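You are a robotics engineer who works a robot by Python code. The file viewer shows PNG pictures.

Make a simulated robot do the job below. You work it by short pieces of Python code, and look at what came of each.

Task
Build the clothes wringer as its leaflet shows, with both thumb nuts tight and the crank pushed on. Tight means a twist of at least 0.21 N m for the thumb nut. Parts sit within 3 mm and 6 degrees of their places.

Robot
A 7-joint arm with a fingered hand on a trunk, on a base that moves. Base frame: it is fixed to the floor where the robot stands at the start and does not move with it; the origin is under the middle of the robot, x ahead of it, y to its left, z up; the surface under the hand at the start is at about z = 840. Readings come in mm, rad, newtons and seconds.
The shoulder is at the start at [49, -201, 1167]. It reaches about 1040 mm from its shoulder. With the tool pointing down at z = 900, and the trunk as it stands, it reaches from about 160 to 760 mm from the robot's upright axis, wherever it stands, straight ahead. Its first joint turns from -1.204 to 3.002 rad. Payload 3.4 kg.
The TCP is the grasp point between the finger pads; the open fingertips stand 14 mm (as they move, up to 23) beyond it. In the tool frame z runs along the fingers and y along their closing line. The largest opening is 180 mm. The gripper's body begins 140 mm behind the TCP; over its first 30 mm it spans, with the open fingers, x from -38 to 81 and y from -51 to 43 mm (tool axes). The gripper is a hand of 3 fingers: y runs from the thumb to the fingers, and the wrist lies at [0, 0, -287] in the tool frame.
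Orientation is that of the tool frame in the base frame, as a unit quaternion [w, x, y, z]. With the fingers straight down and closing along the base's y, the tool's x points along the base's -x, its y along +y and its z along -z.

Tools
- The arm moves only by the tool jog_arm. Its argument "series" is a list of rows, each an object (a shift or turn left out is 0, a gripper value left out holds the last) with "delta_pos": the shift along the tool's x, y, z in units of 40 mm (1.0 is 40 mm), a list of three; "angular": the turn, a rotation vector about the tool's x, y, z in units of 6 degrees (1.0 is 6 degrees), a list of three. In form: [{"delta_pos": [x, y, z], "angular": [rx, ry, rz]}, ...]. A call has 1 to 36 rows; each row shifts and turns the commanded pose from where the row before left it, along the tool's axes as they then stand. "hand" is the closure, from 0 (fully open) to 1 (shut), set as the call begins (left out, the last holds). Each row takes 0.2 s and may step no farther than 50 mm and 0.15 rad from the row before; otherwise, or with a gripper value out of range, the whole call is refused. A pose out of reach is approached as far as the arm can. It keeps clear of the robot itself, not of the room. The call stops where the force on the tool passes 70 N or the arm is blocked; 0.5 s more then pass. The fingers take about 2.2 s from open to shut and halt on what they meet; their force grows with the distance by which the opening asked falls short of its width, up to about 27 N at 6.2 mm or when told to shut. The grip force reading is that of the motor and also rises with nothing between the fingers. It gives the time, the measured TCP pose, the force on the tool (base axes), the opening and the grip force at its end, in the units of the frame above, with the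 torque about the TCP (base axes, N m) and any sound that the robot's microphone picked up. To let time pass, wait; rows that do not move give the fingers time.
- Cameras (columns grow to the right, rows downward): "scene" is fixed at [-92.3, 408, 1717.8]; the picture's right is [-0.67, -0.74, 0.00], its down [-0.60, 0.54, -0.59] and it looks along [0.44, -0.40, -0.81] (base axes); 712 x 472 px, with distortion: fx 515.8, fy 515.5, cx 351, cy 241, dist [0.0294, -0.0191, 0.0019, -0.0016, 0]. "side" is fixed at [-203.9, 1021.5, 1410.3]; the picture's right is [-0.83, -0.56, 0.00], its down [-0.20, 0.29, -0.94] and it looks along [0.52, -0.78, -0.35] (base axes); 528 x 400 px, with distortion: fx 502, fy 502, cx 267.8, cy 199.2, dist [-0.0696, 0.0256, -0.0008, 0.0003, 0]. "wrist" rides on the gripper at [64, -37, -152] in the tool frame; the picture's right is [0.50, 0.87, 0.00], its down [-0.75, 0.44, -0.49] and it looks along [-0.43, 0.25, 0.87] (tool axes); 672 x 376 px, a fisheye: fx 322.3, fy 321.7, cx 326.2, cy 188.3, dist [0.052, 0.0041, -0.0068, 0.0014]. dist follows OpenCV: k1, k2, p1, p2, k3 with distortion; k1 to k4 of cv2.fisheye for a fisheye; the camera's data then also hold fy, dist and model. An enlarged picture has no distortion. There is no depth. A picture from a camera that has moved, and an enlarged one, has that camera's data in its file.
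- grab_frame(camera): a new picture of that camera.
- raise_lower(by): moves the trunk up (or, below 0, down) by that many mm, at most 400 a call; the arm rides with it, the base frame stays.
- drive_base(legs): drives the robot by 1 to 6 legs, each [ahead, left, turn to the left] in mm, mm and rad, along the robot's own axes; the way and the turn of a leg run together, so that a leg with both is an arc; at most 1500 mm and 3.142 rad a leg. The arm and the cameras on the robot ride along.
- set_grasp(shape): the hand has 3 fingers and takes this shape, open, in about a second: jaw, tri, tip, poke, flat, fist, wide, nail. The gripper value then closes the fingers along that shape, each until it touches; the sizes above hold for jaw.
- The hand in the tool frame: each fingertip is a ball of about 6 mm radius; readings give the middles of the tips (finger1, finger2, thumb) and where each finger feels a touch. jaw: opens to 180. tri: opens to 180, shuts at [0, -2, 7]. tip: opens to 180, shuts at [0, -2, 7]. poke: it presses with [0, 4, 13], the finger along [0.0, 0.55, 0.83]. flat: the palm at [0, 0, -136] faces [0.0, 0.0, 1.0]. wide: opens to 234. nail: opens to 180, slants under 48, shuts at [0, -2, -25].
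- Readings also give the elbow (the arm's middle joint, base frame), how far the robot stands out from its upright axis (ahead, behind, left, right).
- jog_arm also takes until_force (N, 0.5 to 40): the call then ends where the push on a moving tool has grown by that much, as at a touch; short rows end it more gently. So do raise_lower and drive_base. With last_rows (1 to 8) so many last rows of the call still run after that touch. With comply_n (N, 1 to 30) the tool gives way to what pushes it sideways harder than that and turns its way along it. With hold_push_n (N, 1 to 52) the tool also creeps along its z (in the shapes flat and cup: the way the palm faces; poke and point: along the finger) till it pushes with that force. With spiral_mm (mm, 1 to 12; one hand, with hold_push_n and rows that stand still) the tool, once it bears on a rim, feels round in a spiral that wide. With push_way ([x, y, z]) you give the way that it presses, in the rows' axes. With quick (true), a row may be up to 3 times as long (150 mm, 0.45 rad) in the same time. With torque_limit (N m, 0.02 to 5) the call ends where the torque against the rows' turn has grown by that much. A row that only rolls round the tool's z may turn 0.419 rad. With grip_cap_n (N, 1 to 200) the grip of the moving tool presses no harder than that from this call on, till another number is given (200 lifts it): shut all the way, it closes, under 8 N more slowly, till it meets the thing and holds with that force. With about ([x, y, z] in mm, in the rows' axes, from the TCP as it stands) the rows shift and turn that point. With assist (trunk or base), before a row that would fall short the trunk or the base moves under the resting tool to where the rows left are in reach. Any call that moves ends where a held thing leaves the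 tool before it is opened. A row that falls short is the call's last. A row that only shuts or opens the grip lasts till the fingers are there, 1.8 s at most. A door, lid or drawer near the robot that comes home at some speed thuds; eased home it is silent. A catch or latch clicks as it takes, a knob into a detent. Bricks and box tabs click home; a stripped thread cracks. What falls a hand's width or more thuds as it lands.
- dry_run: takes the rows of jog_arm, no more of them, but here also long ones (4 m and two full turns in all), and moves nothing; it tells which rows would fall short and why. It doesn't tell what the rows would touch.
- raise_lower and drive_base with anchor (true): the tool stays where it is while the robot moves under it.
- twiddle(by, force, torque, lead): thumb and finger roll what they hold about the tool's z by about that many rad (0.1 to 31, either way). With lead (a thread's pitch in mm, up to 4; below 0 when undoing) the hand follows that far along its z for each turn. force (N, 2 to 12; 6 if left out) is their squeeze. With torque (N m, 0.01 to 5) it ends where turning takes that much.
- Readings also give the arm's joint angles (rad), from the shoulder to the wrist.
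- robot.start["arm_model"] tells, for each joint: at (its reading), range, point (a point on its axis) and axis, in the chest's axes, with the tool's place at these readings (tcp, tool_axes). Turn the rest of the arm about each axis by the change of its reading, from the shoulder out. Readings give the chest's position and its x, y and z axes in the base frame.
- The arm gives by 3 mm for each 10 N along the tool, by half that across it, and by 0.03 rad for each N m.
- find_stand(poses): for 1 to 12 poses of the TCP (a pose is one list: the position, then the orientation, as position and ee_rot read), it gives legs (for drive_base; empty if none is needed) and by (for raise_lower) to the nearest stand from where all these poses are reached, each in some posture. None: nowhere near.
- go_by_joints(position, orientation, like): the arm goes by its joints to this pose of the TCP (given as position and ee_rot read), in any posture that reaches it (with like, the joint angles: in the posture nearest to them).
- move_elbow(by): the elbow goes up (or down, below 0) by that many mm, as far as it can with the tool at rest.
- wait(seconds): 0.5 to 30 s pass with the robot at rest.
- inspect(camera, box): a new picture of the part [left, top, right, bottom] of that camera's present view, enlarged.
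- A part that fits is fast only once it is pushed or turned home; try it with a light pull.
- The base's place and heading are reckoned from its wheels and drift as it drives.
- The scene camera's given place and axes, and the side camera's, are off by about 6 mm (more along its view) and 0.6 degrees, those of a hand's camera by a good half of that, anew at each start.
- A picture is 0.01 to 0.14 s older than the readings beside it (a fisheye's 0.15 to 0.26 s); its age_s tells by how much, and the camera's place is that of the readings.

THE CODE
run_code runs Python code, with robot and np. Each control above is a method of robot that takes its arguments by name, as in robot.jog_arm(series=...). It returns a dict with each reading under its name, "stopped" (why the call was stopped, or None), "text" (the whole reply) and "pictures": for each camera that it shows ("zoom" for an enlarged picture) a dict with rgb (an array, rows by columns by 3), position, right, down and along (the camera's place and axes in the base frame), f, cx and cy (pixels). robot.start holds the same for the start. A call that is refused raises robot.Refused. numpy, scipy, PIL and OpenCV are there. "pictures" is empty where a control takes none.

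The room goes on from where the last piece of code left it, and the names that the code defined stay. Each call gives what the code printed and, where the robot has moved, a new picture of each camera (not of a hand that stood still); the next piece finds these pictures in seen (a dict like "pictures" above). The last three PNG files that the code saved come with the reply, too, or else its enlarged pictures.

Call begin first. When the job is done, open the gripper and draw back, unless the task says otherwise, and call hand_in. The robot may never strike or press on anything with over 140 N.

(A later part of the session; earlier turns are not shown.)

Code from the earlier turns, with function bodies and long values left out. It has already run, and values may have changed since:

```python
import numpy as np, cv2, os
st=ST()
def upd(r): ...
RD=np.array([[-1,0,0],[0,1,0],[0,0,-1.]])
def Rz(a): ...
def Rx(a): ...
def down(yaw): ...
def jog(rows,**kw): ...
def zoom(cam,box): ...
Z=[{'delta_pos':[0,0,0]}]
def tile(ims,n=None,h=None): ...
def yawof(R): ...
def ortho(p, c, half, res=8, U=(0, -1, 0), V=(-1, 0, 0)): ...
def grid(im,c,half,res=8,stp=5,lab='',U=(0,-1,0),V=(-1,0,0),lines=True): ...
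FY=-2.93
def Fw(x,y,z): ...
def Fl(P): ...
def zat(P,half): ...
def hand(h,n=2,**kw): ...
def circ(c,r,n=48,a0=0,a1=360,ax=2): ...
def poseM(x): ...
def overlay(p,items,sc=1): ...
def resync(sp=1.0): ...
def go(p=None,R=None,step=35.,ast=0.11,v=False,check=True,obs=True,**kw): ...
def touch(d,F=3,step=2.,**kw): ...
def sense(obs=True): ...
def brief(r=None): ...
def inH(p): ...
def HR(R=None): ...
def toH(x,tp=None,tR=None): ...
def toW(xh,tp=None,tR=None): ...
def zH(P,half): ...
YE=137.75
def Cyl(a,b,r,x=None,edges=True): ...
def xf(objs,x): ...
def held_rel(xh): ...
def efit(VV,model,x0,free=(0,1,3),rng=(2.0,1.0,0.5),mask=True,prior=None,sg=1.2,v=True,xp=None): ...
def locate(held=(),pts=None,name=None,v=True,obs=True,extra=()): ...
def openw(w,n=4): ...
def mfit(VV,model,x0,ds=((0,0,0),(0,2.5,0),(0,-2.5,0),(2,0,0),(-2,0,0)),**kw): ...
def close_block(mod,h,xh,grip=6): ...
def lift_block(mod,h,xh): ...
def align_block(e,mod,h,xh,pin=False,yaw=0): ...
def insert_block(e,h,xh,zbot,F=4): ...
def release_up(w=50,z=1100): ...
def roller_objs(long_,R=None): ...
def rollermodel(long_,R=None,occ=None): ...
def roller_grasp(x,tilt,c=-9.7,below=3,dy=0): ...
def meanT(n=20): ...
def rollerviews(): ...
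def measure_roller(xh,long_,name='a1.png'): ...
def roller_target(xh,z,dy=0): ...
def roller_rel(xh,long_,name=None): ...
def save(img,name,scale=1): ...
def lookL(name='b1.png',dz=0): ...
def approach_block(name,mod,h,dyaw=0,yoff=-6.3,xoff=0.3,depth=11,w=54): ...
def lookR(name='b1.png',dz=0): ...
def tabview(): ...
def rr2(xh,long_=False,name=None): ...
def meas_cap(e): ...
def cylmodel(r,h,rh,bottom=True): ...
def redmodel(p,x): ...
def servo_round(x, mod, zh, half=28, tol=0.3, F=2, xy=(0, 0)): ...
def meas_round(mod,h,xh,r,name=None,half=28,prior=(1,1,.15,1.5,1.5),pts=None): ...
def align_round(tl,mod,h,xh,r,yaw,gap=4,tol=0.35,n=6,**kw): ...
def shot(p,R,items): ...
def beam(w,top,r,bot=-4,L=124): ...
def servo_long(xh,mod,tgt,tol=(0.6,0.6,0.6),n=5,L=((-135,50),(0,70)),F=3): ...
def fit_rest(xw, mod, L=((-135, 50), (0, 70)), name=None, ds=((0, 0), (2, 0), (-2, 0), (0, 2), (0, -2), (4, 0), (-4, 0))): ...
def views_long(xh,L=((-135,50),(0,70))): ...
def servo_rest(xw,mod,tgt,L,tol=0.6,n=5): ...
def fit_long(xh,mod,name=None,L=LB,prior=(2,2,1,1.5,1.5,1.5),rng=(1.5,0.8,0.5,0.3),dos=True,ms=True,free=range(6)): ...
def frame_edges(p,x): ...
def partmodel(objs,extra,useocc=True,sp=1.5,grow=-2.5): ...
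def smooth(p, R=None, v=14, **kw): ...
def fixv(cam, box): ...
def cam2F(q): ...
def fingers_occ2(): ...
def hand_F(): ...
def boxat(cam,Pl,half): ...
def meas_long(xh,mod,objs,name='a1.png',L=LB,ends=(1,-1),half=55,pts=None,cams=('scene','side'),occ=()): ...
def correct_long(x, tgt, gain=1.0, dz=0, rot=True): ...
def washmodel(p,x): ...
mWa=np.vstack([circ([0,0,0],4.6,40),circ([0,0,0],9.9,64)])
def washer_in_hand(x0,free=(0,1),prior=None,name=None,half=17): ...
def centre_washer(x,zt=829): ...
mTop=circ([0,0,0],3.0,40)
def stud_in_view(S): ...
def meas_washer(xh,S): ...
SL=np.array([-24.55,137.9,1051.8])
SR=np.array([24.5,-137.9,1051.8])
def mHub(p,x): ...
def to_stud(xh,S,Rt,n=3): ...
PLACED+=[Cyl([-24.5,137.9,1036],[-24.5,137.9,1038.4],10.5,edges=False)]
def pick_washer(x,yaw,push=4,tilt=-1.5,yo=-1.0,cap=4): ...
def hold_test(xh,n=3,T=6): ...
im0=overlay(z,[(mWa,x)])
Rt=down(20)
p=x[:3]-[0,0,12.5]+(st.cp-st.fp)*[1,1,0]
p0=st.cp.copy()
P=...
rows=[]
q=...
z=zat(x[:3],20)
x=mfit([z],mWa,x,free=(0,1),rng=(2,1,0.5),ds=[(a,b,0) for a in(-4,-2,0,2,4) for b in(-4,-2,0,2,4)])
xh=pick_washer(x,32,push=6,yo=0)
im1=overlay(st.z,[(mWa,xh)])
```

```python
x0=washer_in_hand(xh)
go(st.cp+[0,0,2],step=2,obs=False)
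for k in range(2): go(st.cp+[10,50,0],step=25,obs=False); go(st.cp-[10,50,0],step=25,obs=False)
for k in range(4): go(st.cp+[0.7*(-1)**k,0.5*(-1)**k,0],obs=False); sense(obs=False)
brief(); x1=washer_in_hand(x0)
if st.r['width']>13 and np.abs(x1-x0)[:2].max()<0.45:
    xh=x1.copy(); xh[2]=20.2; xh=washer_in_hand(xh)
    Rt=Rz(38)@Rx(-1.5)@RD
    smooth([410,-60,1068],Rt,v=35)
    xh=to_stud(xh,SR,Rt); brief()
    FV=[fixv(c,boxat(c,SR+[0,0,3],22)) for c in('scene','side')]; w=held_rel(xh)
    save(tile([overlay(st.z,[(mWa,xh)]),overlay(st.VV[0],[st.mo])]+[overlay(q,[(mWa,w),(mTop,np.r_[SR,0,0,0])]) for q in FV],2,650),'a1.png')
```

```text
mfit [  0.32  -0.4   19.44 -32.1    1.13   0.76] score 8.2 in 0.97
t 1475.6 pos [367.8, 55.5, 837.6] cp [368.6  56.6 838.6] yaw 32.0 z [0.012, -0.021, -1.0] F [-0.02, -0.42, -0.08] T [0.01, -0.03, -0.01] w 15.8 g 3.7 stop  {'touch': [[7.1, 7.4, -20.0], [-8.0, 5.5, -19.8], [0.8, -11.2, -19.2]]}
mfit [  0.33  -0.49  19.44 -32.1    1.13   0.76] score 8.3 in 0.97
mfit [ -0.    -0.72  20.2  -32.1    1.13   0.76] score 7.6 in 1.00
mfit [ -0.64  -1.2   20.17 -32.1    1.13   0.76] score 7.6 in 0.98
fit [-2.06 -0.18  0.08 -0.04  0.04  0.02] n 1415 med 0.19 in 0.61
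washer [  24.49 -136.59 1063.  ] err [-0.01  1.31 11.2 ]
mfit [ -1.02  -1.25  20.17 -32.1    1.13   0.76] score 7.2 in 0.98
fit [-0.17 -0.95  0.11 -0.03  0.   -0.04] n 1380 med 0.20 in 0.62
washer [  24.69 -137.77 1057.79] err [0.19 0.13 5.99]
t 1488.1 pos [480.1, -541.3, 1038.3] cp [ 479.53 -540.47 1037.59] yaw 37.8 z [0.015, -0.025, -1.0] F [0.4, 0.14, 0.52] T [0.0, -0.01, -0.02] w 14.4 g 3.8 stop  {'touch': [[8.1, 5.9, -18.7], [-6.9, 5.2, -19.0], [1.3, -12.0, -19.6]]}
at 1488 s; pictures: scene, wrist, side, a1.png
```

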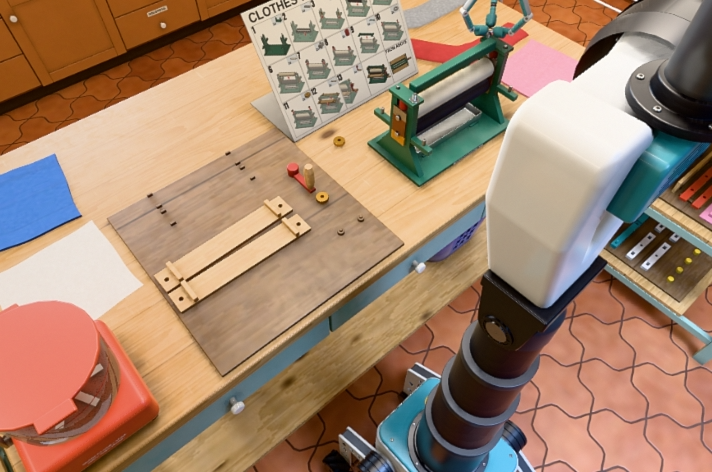

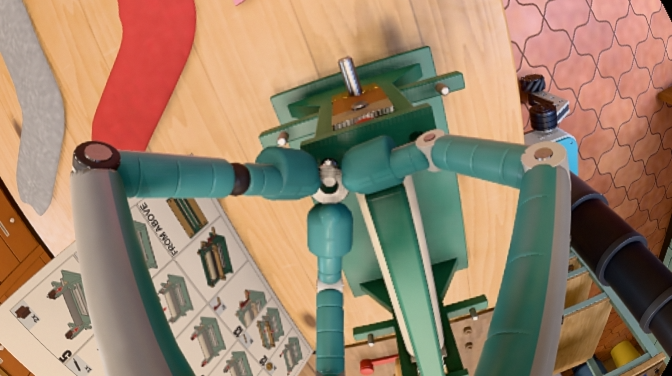

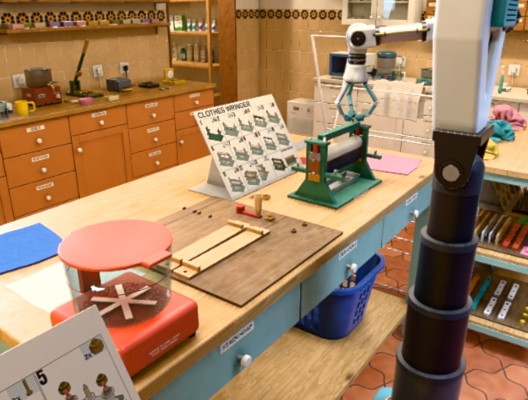

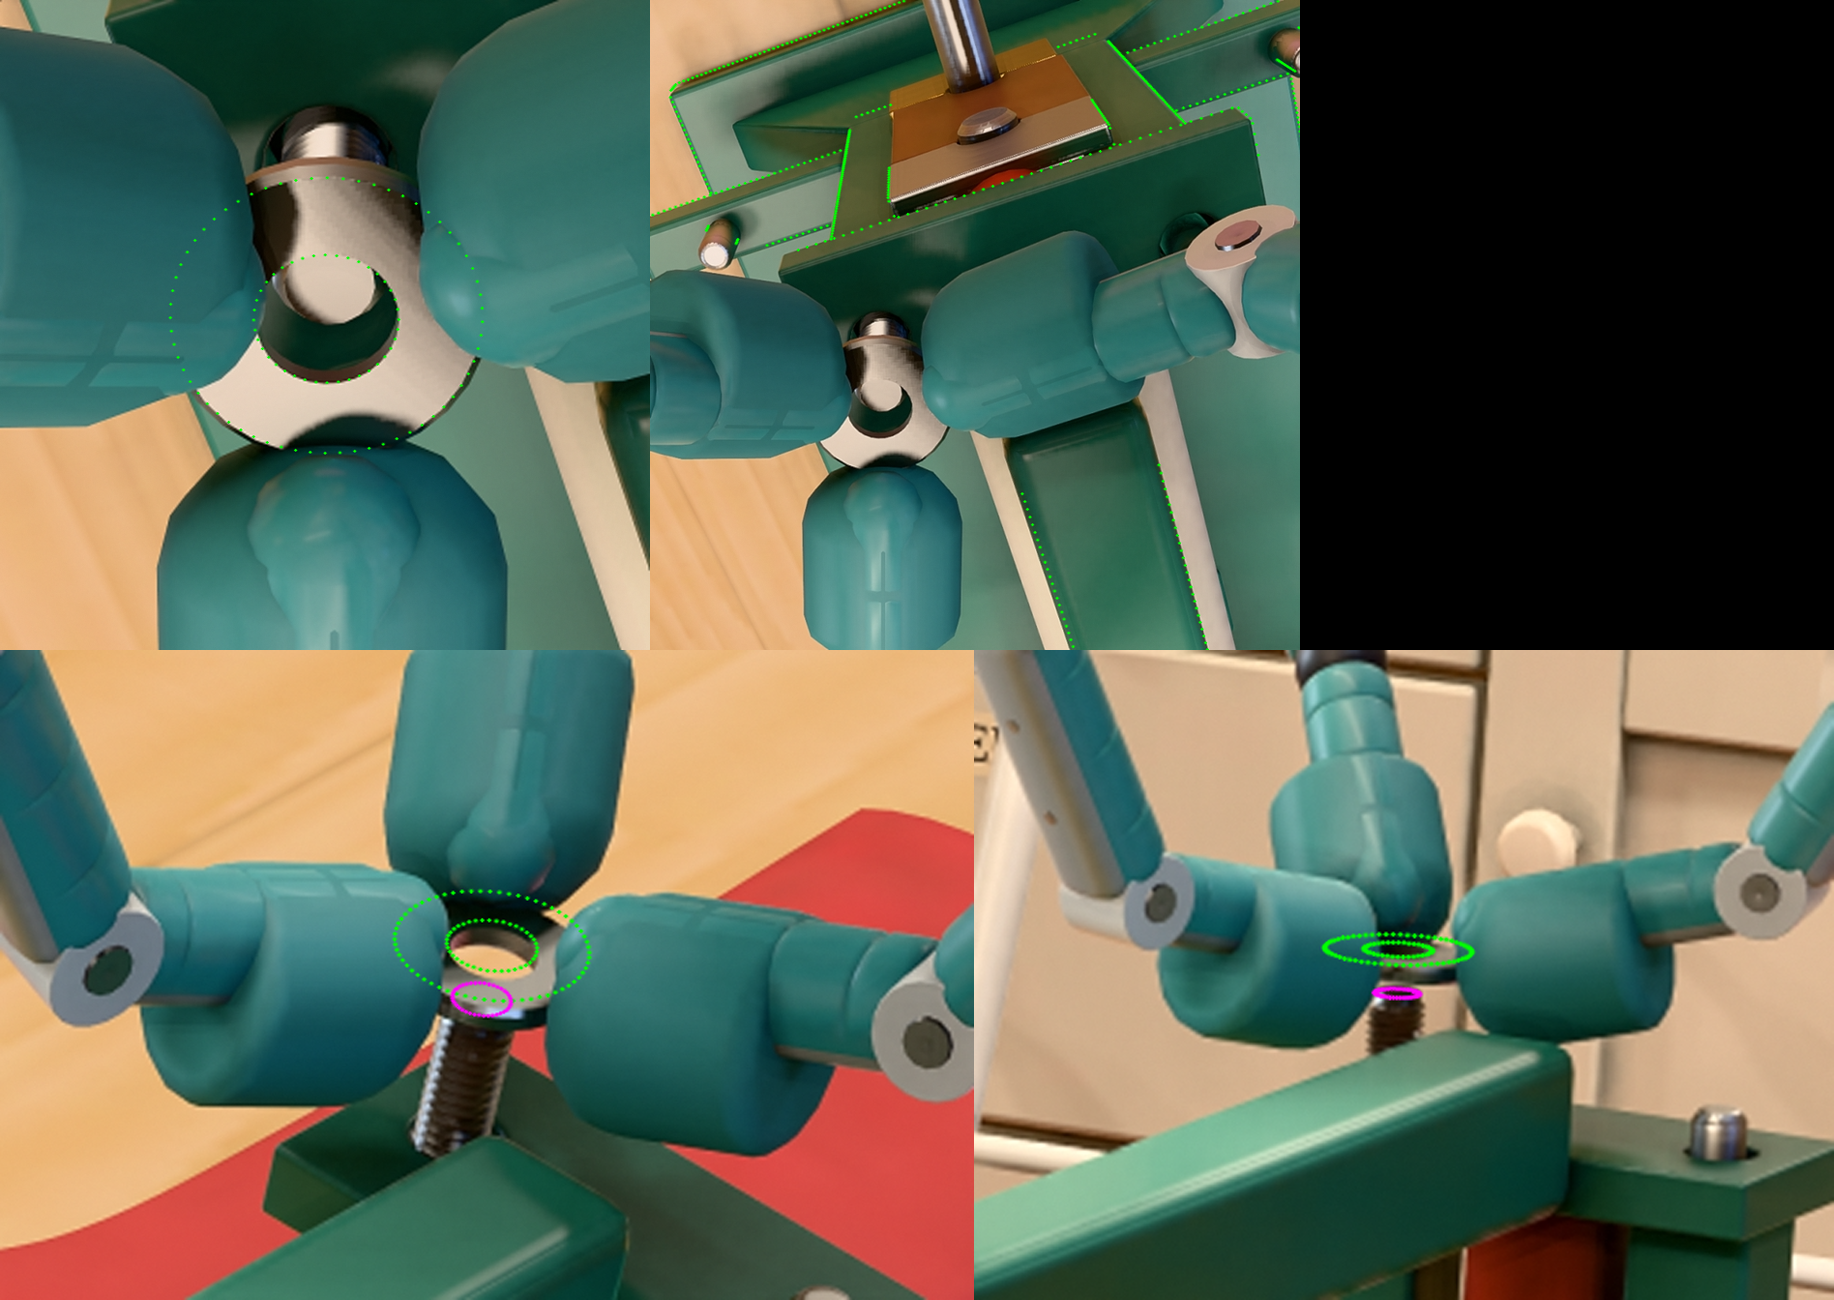

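```python
r=touch([0,0,-12],2.5,2.5); brief(); sense(obs=False)
z=zH([0,-2,19],17); save(z['rgb'],'a1.png')
```

```text
t 1489.6 pos [479.3, -541.2, 1025.1] cp [ 479.53 -540.47 1025.59] yaw 37.8 z [0.015, -0.025, -1.0] F [-0.1, 0.0, -0.1] T [0.01, 0.02, 0.0] w 13.7 g 4.0 stop  {'touch': [[7.6, 6.2, -18.7], [-7.5, 6.4, -18.3], [0.9, -11.2, -19.3]]}
at 1490 s; pictures: scene, wrist, side, a1.png
```

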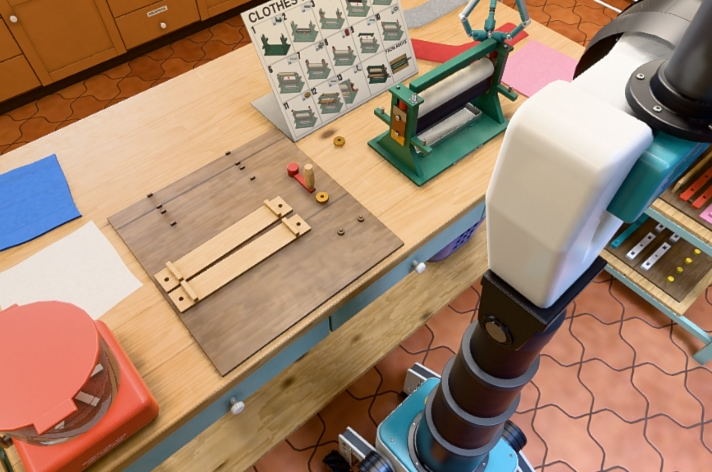

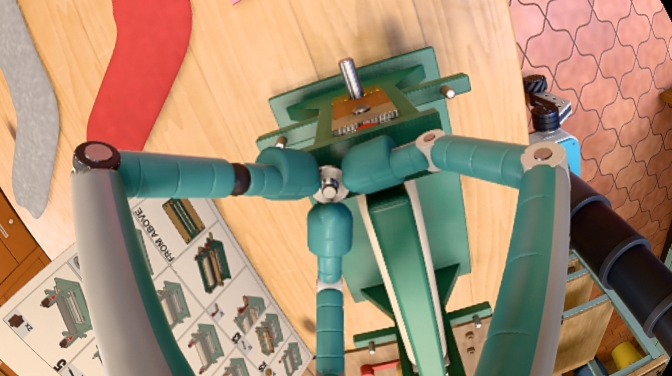

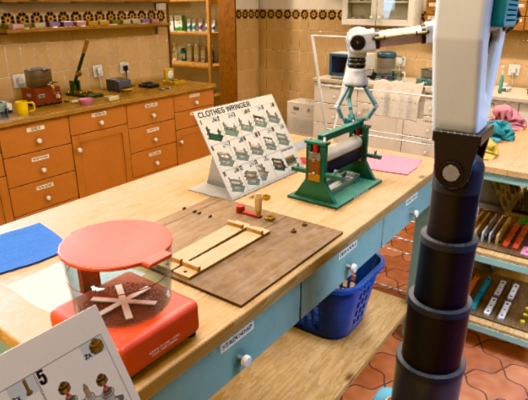

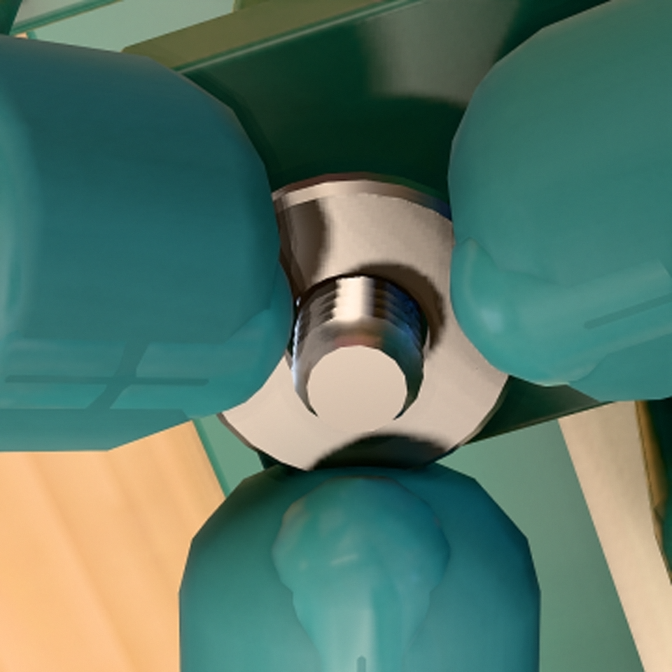

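```python
r=touch([0,0,-3],2,1); openw(32,5); r=touch([0,0,45],4,5); sense(); brief()
FV=[fixv(c,boxat(c,[15,-YE,1042],28)) for c in('scene','side')]
ims=[zat(Fw(24,-YE,1040),24)['rgb']]+[q['rgb'] for q in FV]
save(tile(ims,3,620),'a1.png')
PLACED+=[Cyl([24.5,-137.9,1036],[24.5,-137.9,1038.4],10.5,edges=False)]
go([470,-450,1110],down(20)); go([450,-80,1110],down(-22)); upd(robot.set_grasp(shape='tip')); openw(44,10)
go([490,-50,1000]); sense()
n1=np.array([497.1,-51.8,862,0,0,0.]); n2=np.array([609.4,-202.3,850.4,0,0,0.])
save(tile([zat(n1[:3],30)['rgb'],zoom('scene',[308,184,336,210])['rgb'],zoom('side',[258,206,282,228])['rgb'],zoom('scene',[326,128,354,154])['rgb'],zoom('side',[255,188,279,210])['rgb']],3,560),'a2.png')
```

```text
t 1496.1 pos [477.8, -541.5, 1067.8] cp [ 478.56 -542.21 1068.22] yaw 37.8 z [0.015, -0.025, -1.0] F [0.23, 0.0, 0.03] T [0.01, 0.02, -0.02] w 31.5 g 0.1 stop  {}
at 1507 s; pictures: scene, wrist, side, a1.png, a2.png
```

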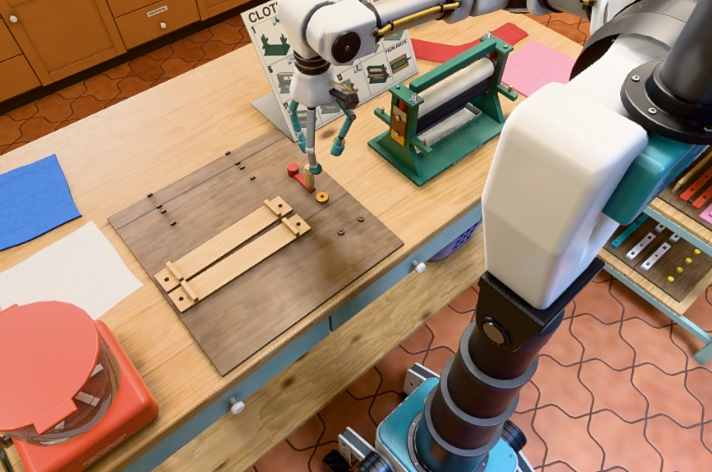

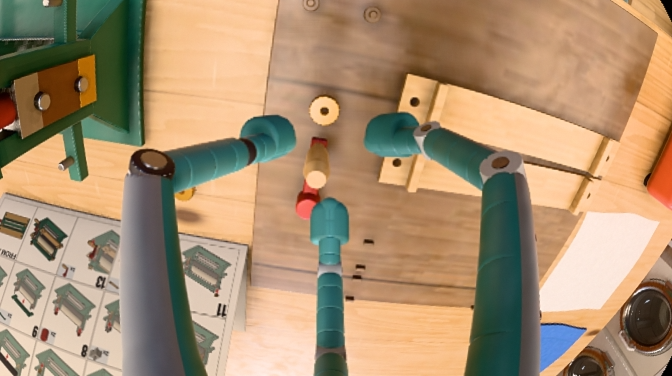

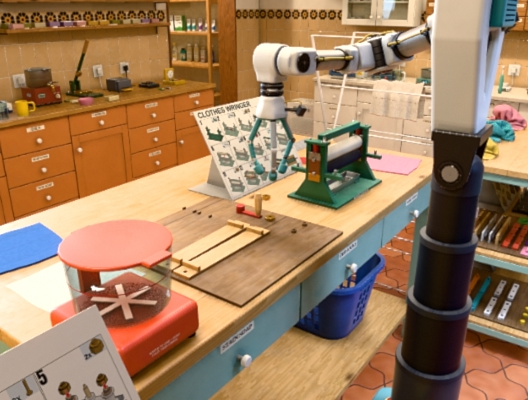

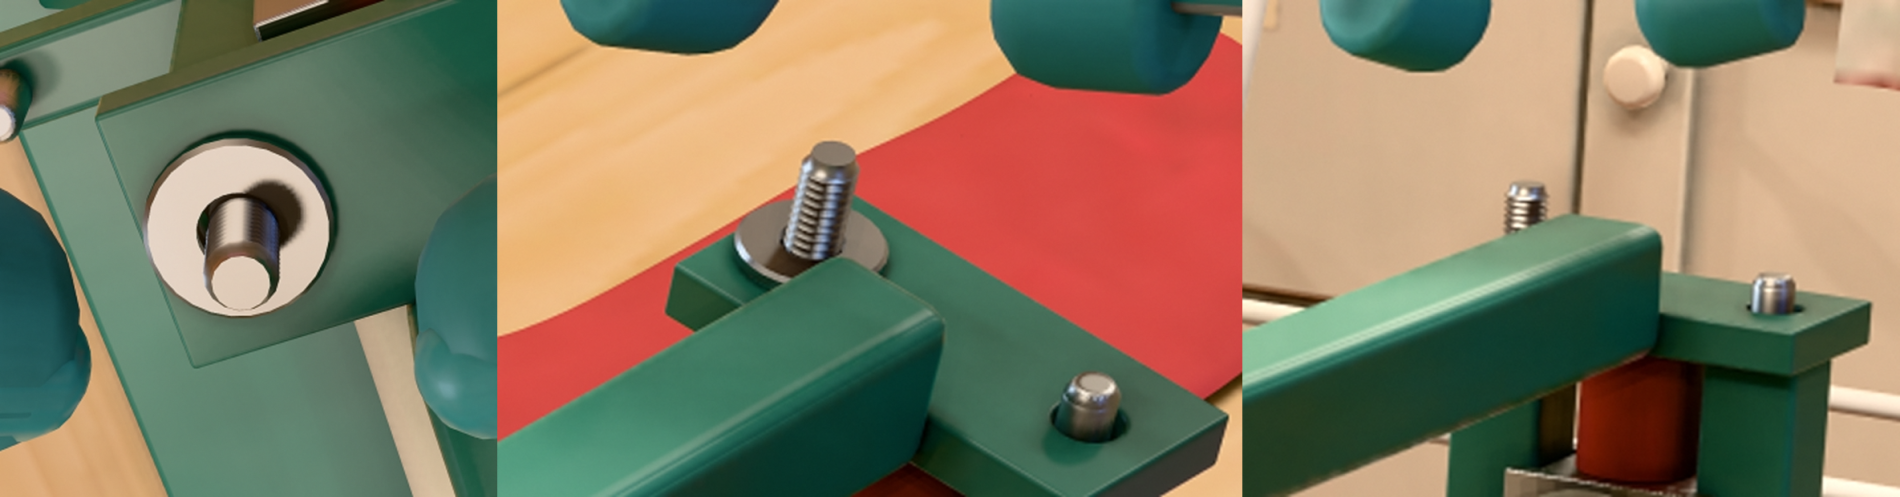

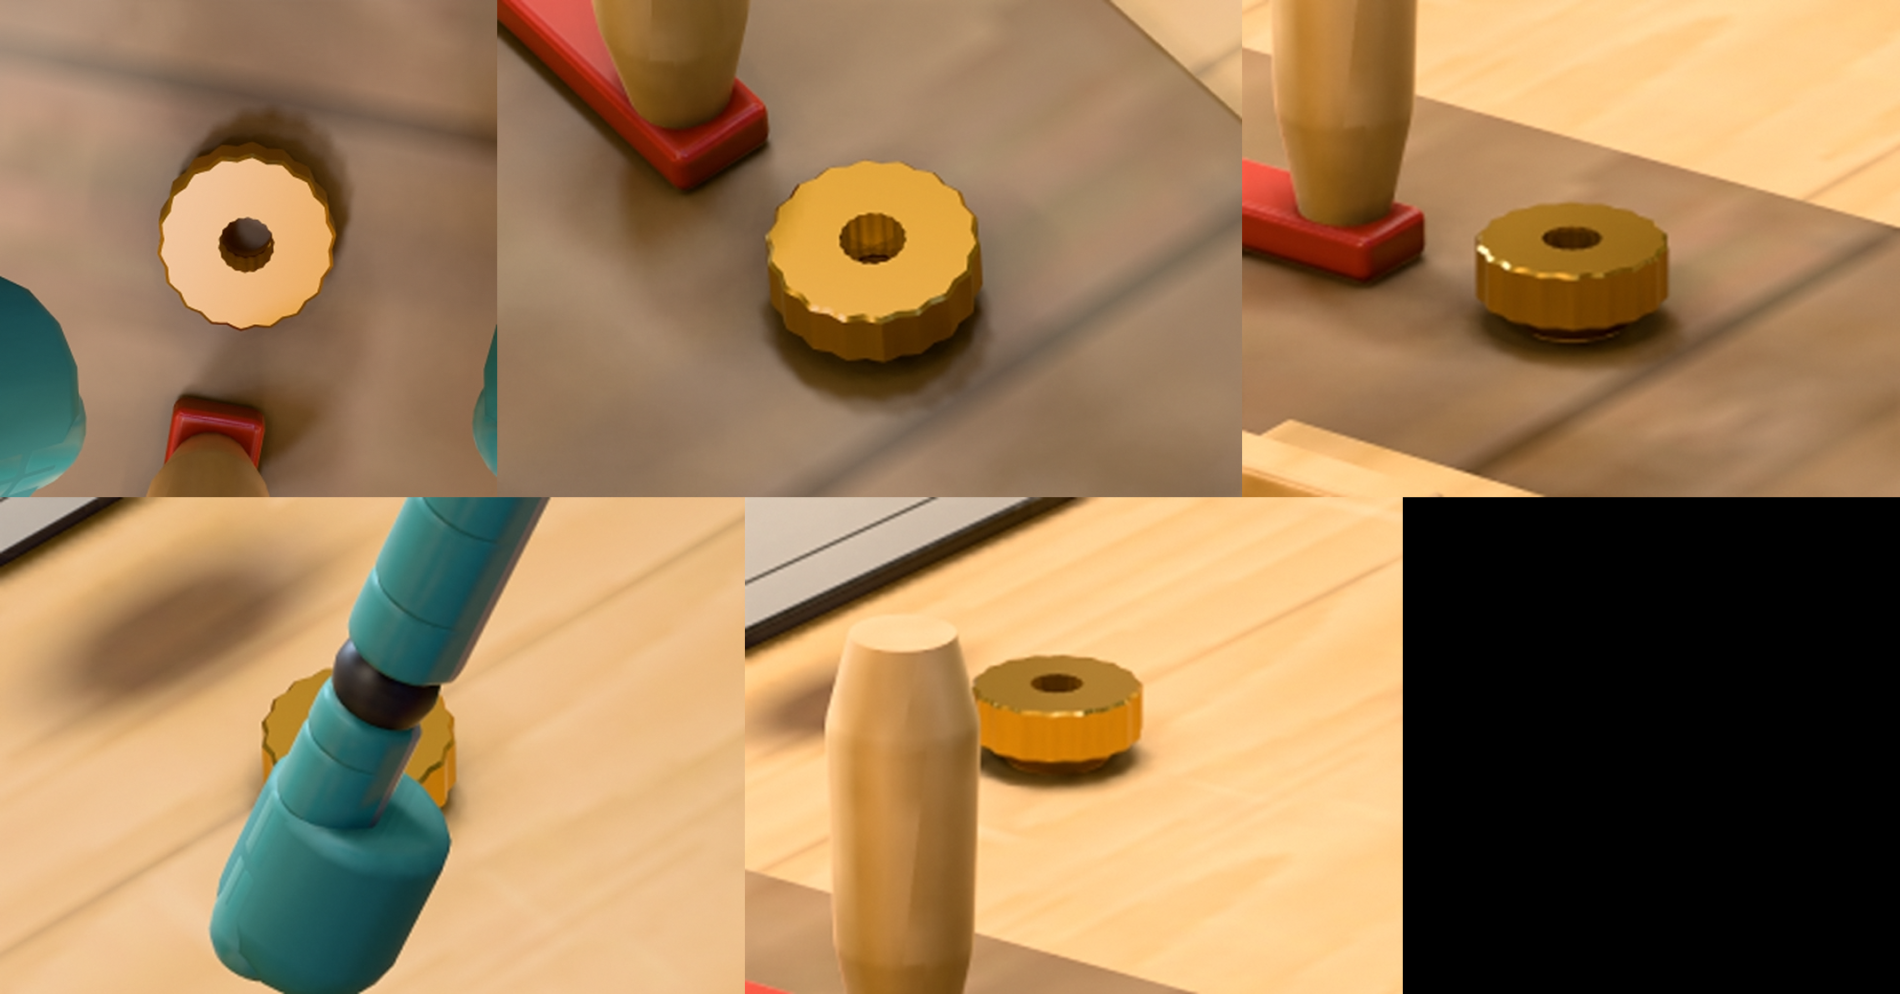

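```python
z0=zat(n1[:3],24)
go([492,-52,985],down(30)); go([497,-52,935]); sense(); z1=zat(n1[:3],24); go([496,-52,890],step=12); sense(); z2=zat(n1[:3],24)
mN0=circ([0,0,0],4.25,40)
C=[]
for zz in (859,860.5,862,863.5):
    x=n1.copy(); x[2]=zz; x=efit([z0,z1,z2],mN0,x,free=(0,1,2),rng=(1.5,0.8,0.4),prior=[5,5,2]); C.append((st.q,x))
x=max(C,key=lambda a:a[0])[1]; n1=x
save(tile([overlay(q,[(mN0,x)]) for q in(z0,z1,z2)]+[grid(ortho(z2,x[:3],17,20),x[:3],17,20,stp=1)],2,680),'a1.png')
```

```text
fit [495.89 -52.27 859.08   0.     0.     0.  ] n 120 med 0.16 in 0.69
fit [495.86 -52.31 859.21   0.     0.     0.  ] n 120 med 0.16 in 0.68
fit [495.84 -52.33 859.32   0.     0.     0.  ] n 120 med 0.15 in 0.68
fit [497.58 -51.36 863.14   0.     0.     0.  ] n 34 med 0.28 in 0.47
at 1513 s; pictures: scene, wrist, side, a1.png
```

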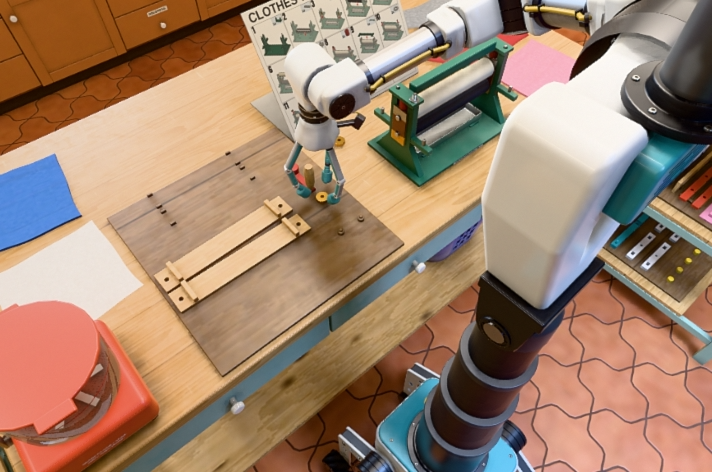

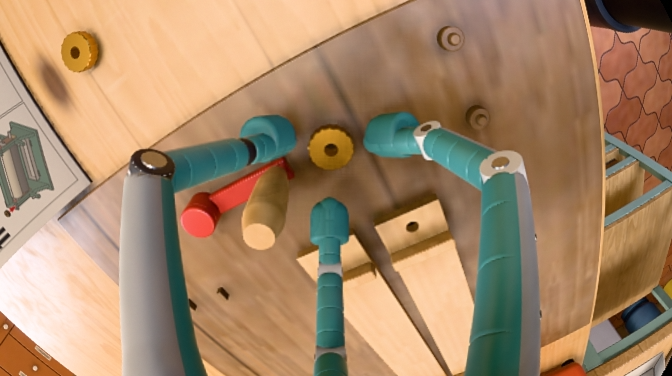

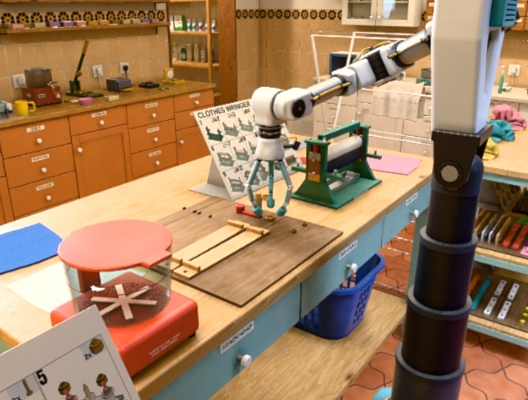

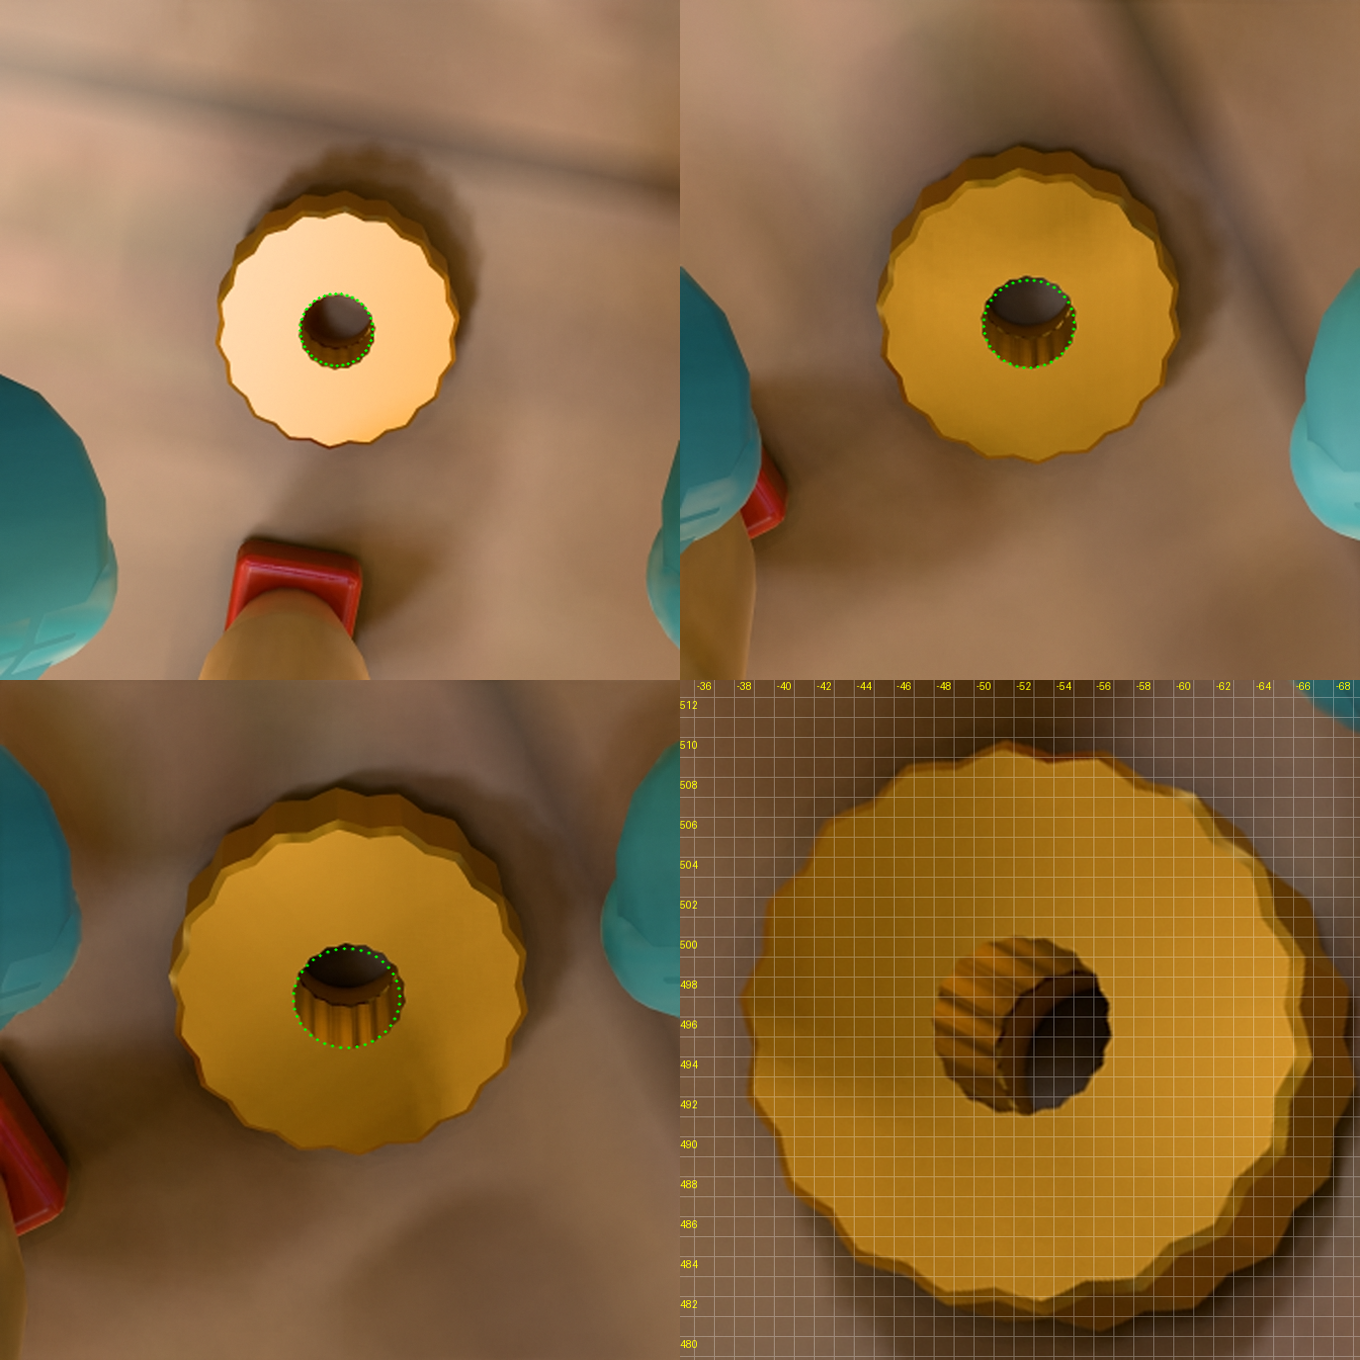

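```python
mNut=np.vstack([circ([0,0,0],4.37,48),circ([0,0,0],13.3,54)]); HN=11.9
n1[2]=859.4; n1=efit([z2],mNut,n1,free=(0,1),rng=(1,0.6))
xh=servo_round(n1,mNut,-3.0,half=22,tol=0.6)
hand(1-33/180,2,grip_cap_n=6); hand(1,8,grip_cap_n=6); sense(obs=False); brief()
z=inH(zH([0,0,-4],22)); xh=efit([z],mNut,xh,free=(0,1,2),rng=(1.2,0.7,0.5),prior=[2,2,.3])
go(st.cp+[0,0,8],step=4); go(st.cp+[0,0,70],step=20); sense(); st.load=np.array([0,0,st.r['mean force'][2]]); brief()
z=inH(zH([0,0,-4],22)); xh=efit([z],mNut,xh,free=(0,1,2),rng=(1.2,0.7,0.5),prior=[2,2,.3])
save(tile([overlay(z,[(mNut,xh)]),zoom('side',[250,170,290,205])['rgb']],2,700),'a1.png')
```

```text
fit [495.58 -52.44 859.4    0.     0.     0.  ] n 102 med 0.11 in 0.70
mfit [ 0.06  0.2  -4.12  0.    0.    0.  ] score 7.7 in 0.98
mfit [ 0.12 -0.16 -3.97  0.    0.    0.  ] score 7.9 in 0.96
mfit [-0.68 -0.28 -3.73  0.    0.    0.  ] score 8.2 in 0.98
mfit [-0.59 -0.05 -3.8   0.    0.    0.  ] score 8.4 in 0.96
mfit [-0.08 -0.5  -4.22  0.    0.    0.  ] score 7.9 in 0.96
mfit [-0.2  -0.25 -3.78  0.    0.    0.  ] score 8.4 in 0.96
t 1525.0 pos [496.8, -54.1, 862.4] cp [494.94 -53.24 857.91] yaw 30.3 z [0.0, 0.0, -1.0] F [1.91, -2.05, 7.58] T [-0.11, -0.04, 0.02] w 29.7 g 6.0 stop  {'touch': [[13.6, 6.5, 9.1], [-11.0, 3.7, 5.7], [0.6, -17.6, 10.3]]}
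fit [-0.11 -1.26 -3.53  0.    0.    0.  ] n 92 med 0.15 in 0.67
t 1527.7 pos [494.4, -53.7, 937.1] cp [494.62 -52.31 937.16] yaw 30.3 z [-0.005, 0.003, -1.0] F [0.13, -0.14, -0.63] T [-0.03, 0.0, 0.0] w 28.2 g 5.7 stop  {'touch': [[12.1, 5.7, 5.3], [-11.1, 4.2, 5.7], [-0.6, -15.5, 7.0]]}
fit [-0.21 -0.91 -3.31  0.    0.    0.  ] n 96 med 0.10 in 0.75
at 1528 s; pictures: scene, wrist, side, a1.png
```

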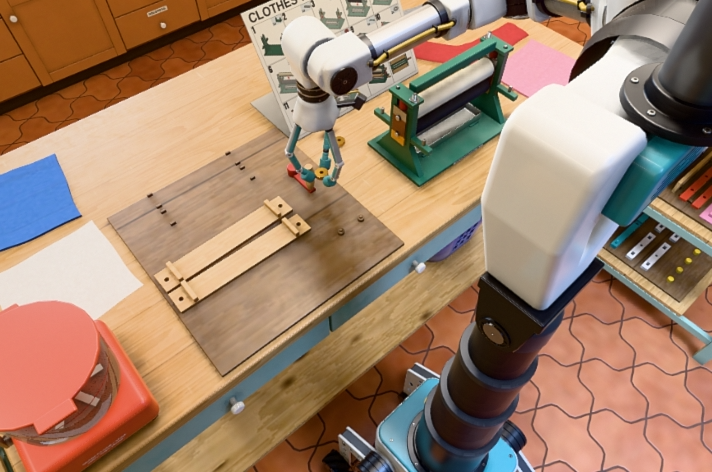

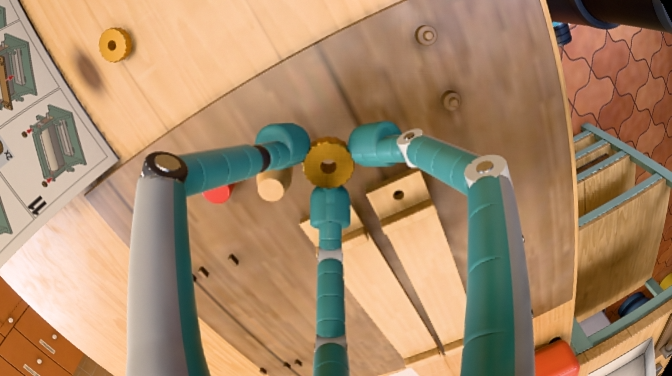

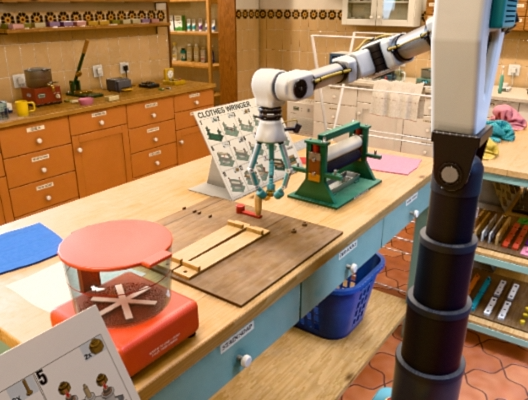

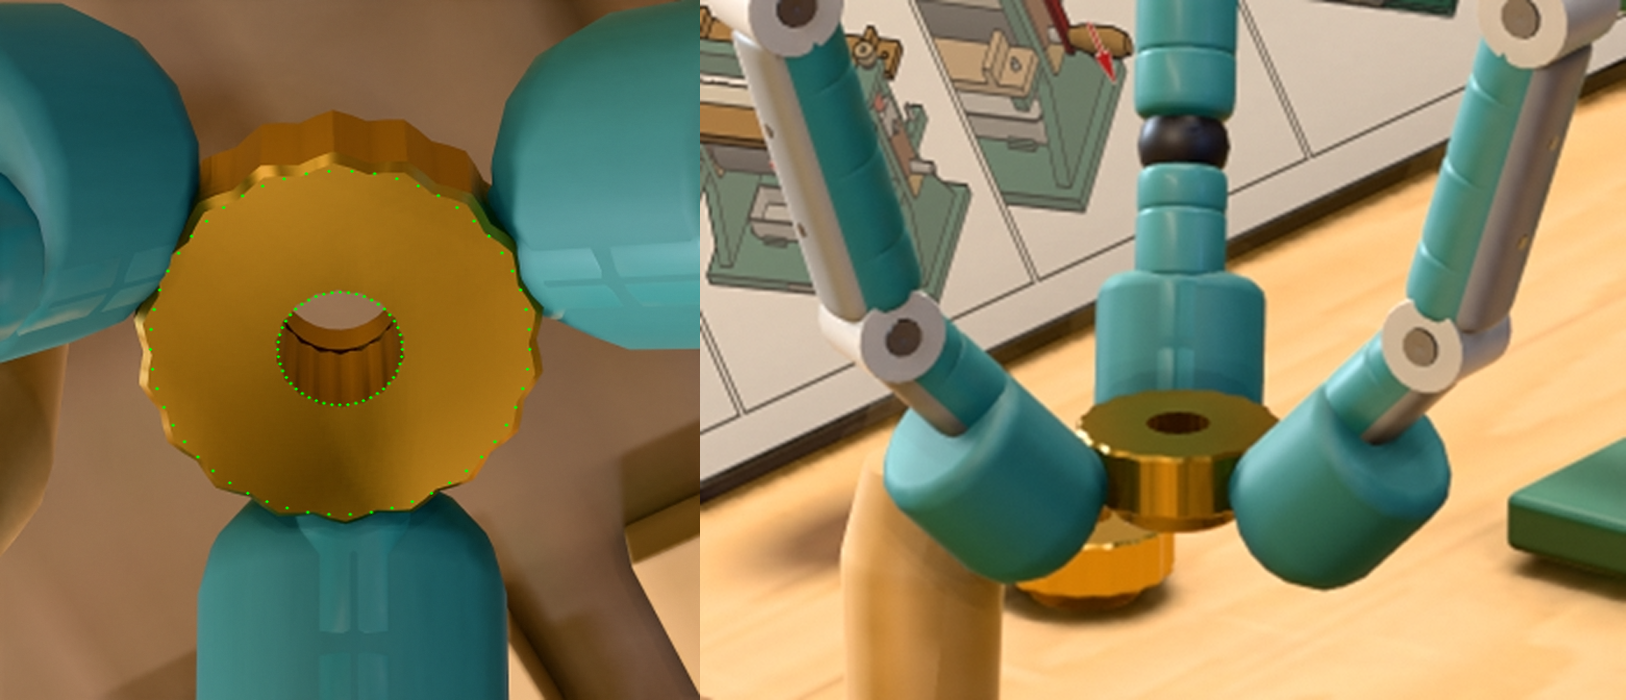

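```python
def meas_nut(xh,S,name=None):
    sense(); z=inH(zH([xh[0],xh[1],xh[2]-2],22)); xh=efit([z],mNut,xh,free=(0,1),rng=(0.9,0.6,0.4),v=False); q=st.q
    locate(xf([Cyl([0,0,-8],[0,0,0],14)],xh),pts=[(Fw(S[0]*0.5,S[1],1040),45),(Fw(0,S[1]*0.9,930),125)])
    t,R=poseM(toW(xh)); st.bot=Fl(t+R@[0,0,-HN]); print('nut',xh[:3],q,'bottom err',st.bot-S,'tilt',held_rel(xh)[4:]); st.z=z
    return xh,st.bot-S
def nut_to_stud(xh,S,yaw):
    R=down(yaw); p=Fw(*S)-HR(R)@(xh[:3]-[0,0,HN]); y0=yawof(st.cR)
    go([st.cp[0],st.cp[1],1110],step=25); go([p[0],p[1],1110],down((y0+yaw)/2),step=25); go(R=R); go(p+[0,0,12],step=12)
    for it in range(6):
        xh,e=meas_nut(xh,S)
        if np.abs(e[:2]).max()<0.4 and e[2]<5.5: break
        go(st.cp-Rz(FY)@(e*[0.75,0.75,0])+[0,0,min(0,4.0-e[2])],obs=False)
    return xh
def look_nut(xh,S,name='a1.png'):
    FV=[fixv(c,boxat(c,S+[0,0,0],22)) for c in('scene','side')]; w=held_rel(xh)
    save(tile([overlay(st.z,[(mNut,xh)]),overlay(st.VV[0],[st.mo])]+[overlay(q,[(mNut,w)]) for q in FV],2,650),name)
xh[2]=-3.3
xh=nut_to_stud(xh,SL,135); brief(); print(st.r['joint angles']); look_nut(xh,SL)
```

```text
fit [-0.14  0.02  0.09 -0.04 -0.02 -0.07] n 635 med 0.18 in 0.59
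nut [-0.44 -0.92 -3.3 ] 0.759493670886076 bottom err [ 1.27 -0.13 11.86] tilt [0.09 0.15]
fit [-0.51  0.34  0.06 -0.06  0.07 -0.02] n 616 med 0.19 in 0.56
nut [-0.45 -1.31 -3.3 ] 0.6477272727272727 bottom err [-0.17 -0.51  2.87] tilt [0.02 0.11]
fit [-0.75  0.52  0.05 -0.04  0.04 -0.05] n 614 med 0.21 in 0.56
nut [-0.45 -1.32 -3.3 ] 0.6625 bottom err [-0.22 -0.2   2.76] tilt [0.05 0.14]
t 1537.7 pos [442.8, -265.2, 1069.2] cp [ 442.64 -264.49 1070.22] yaw 135.1 z [-0.001, -0.002, -1.0] F [-0.06, -0.41, 0.03] T [0.02, 0.0, -0.03] w 27.8 g 5.8 stop  {'touch': [[12.3, 6.6, 6.2], [-11.1, 5.5, 5.6], [-0.7, -15.1, 7.0]]}
[1.292, 1.147, -1.405, 2.295, 1.419, -1.585, -2.787]
at 1538 s; pictures: scene, wrist, side, a1.png
```

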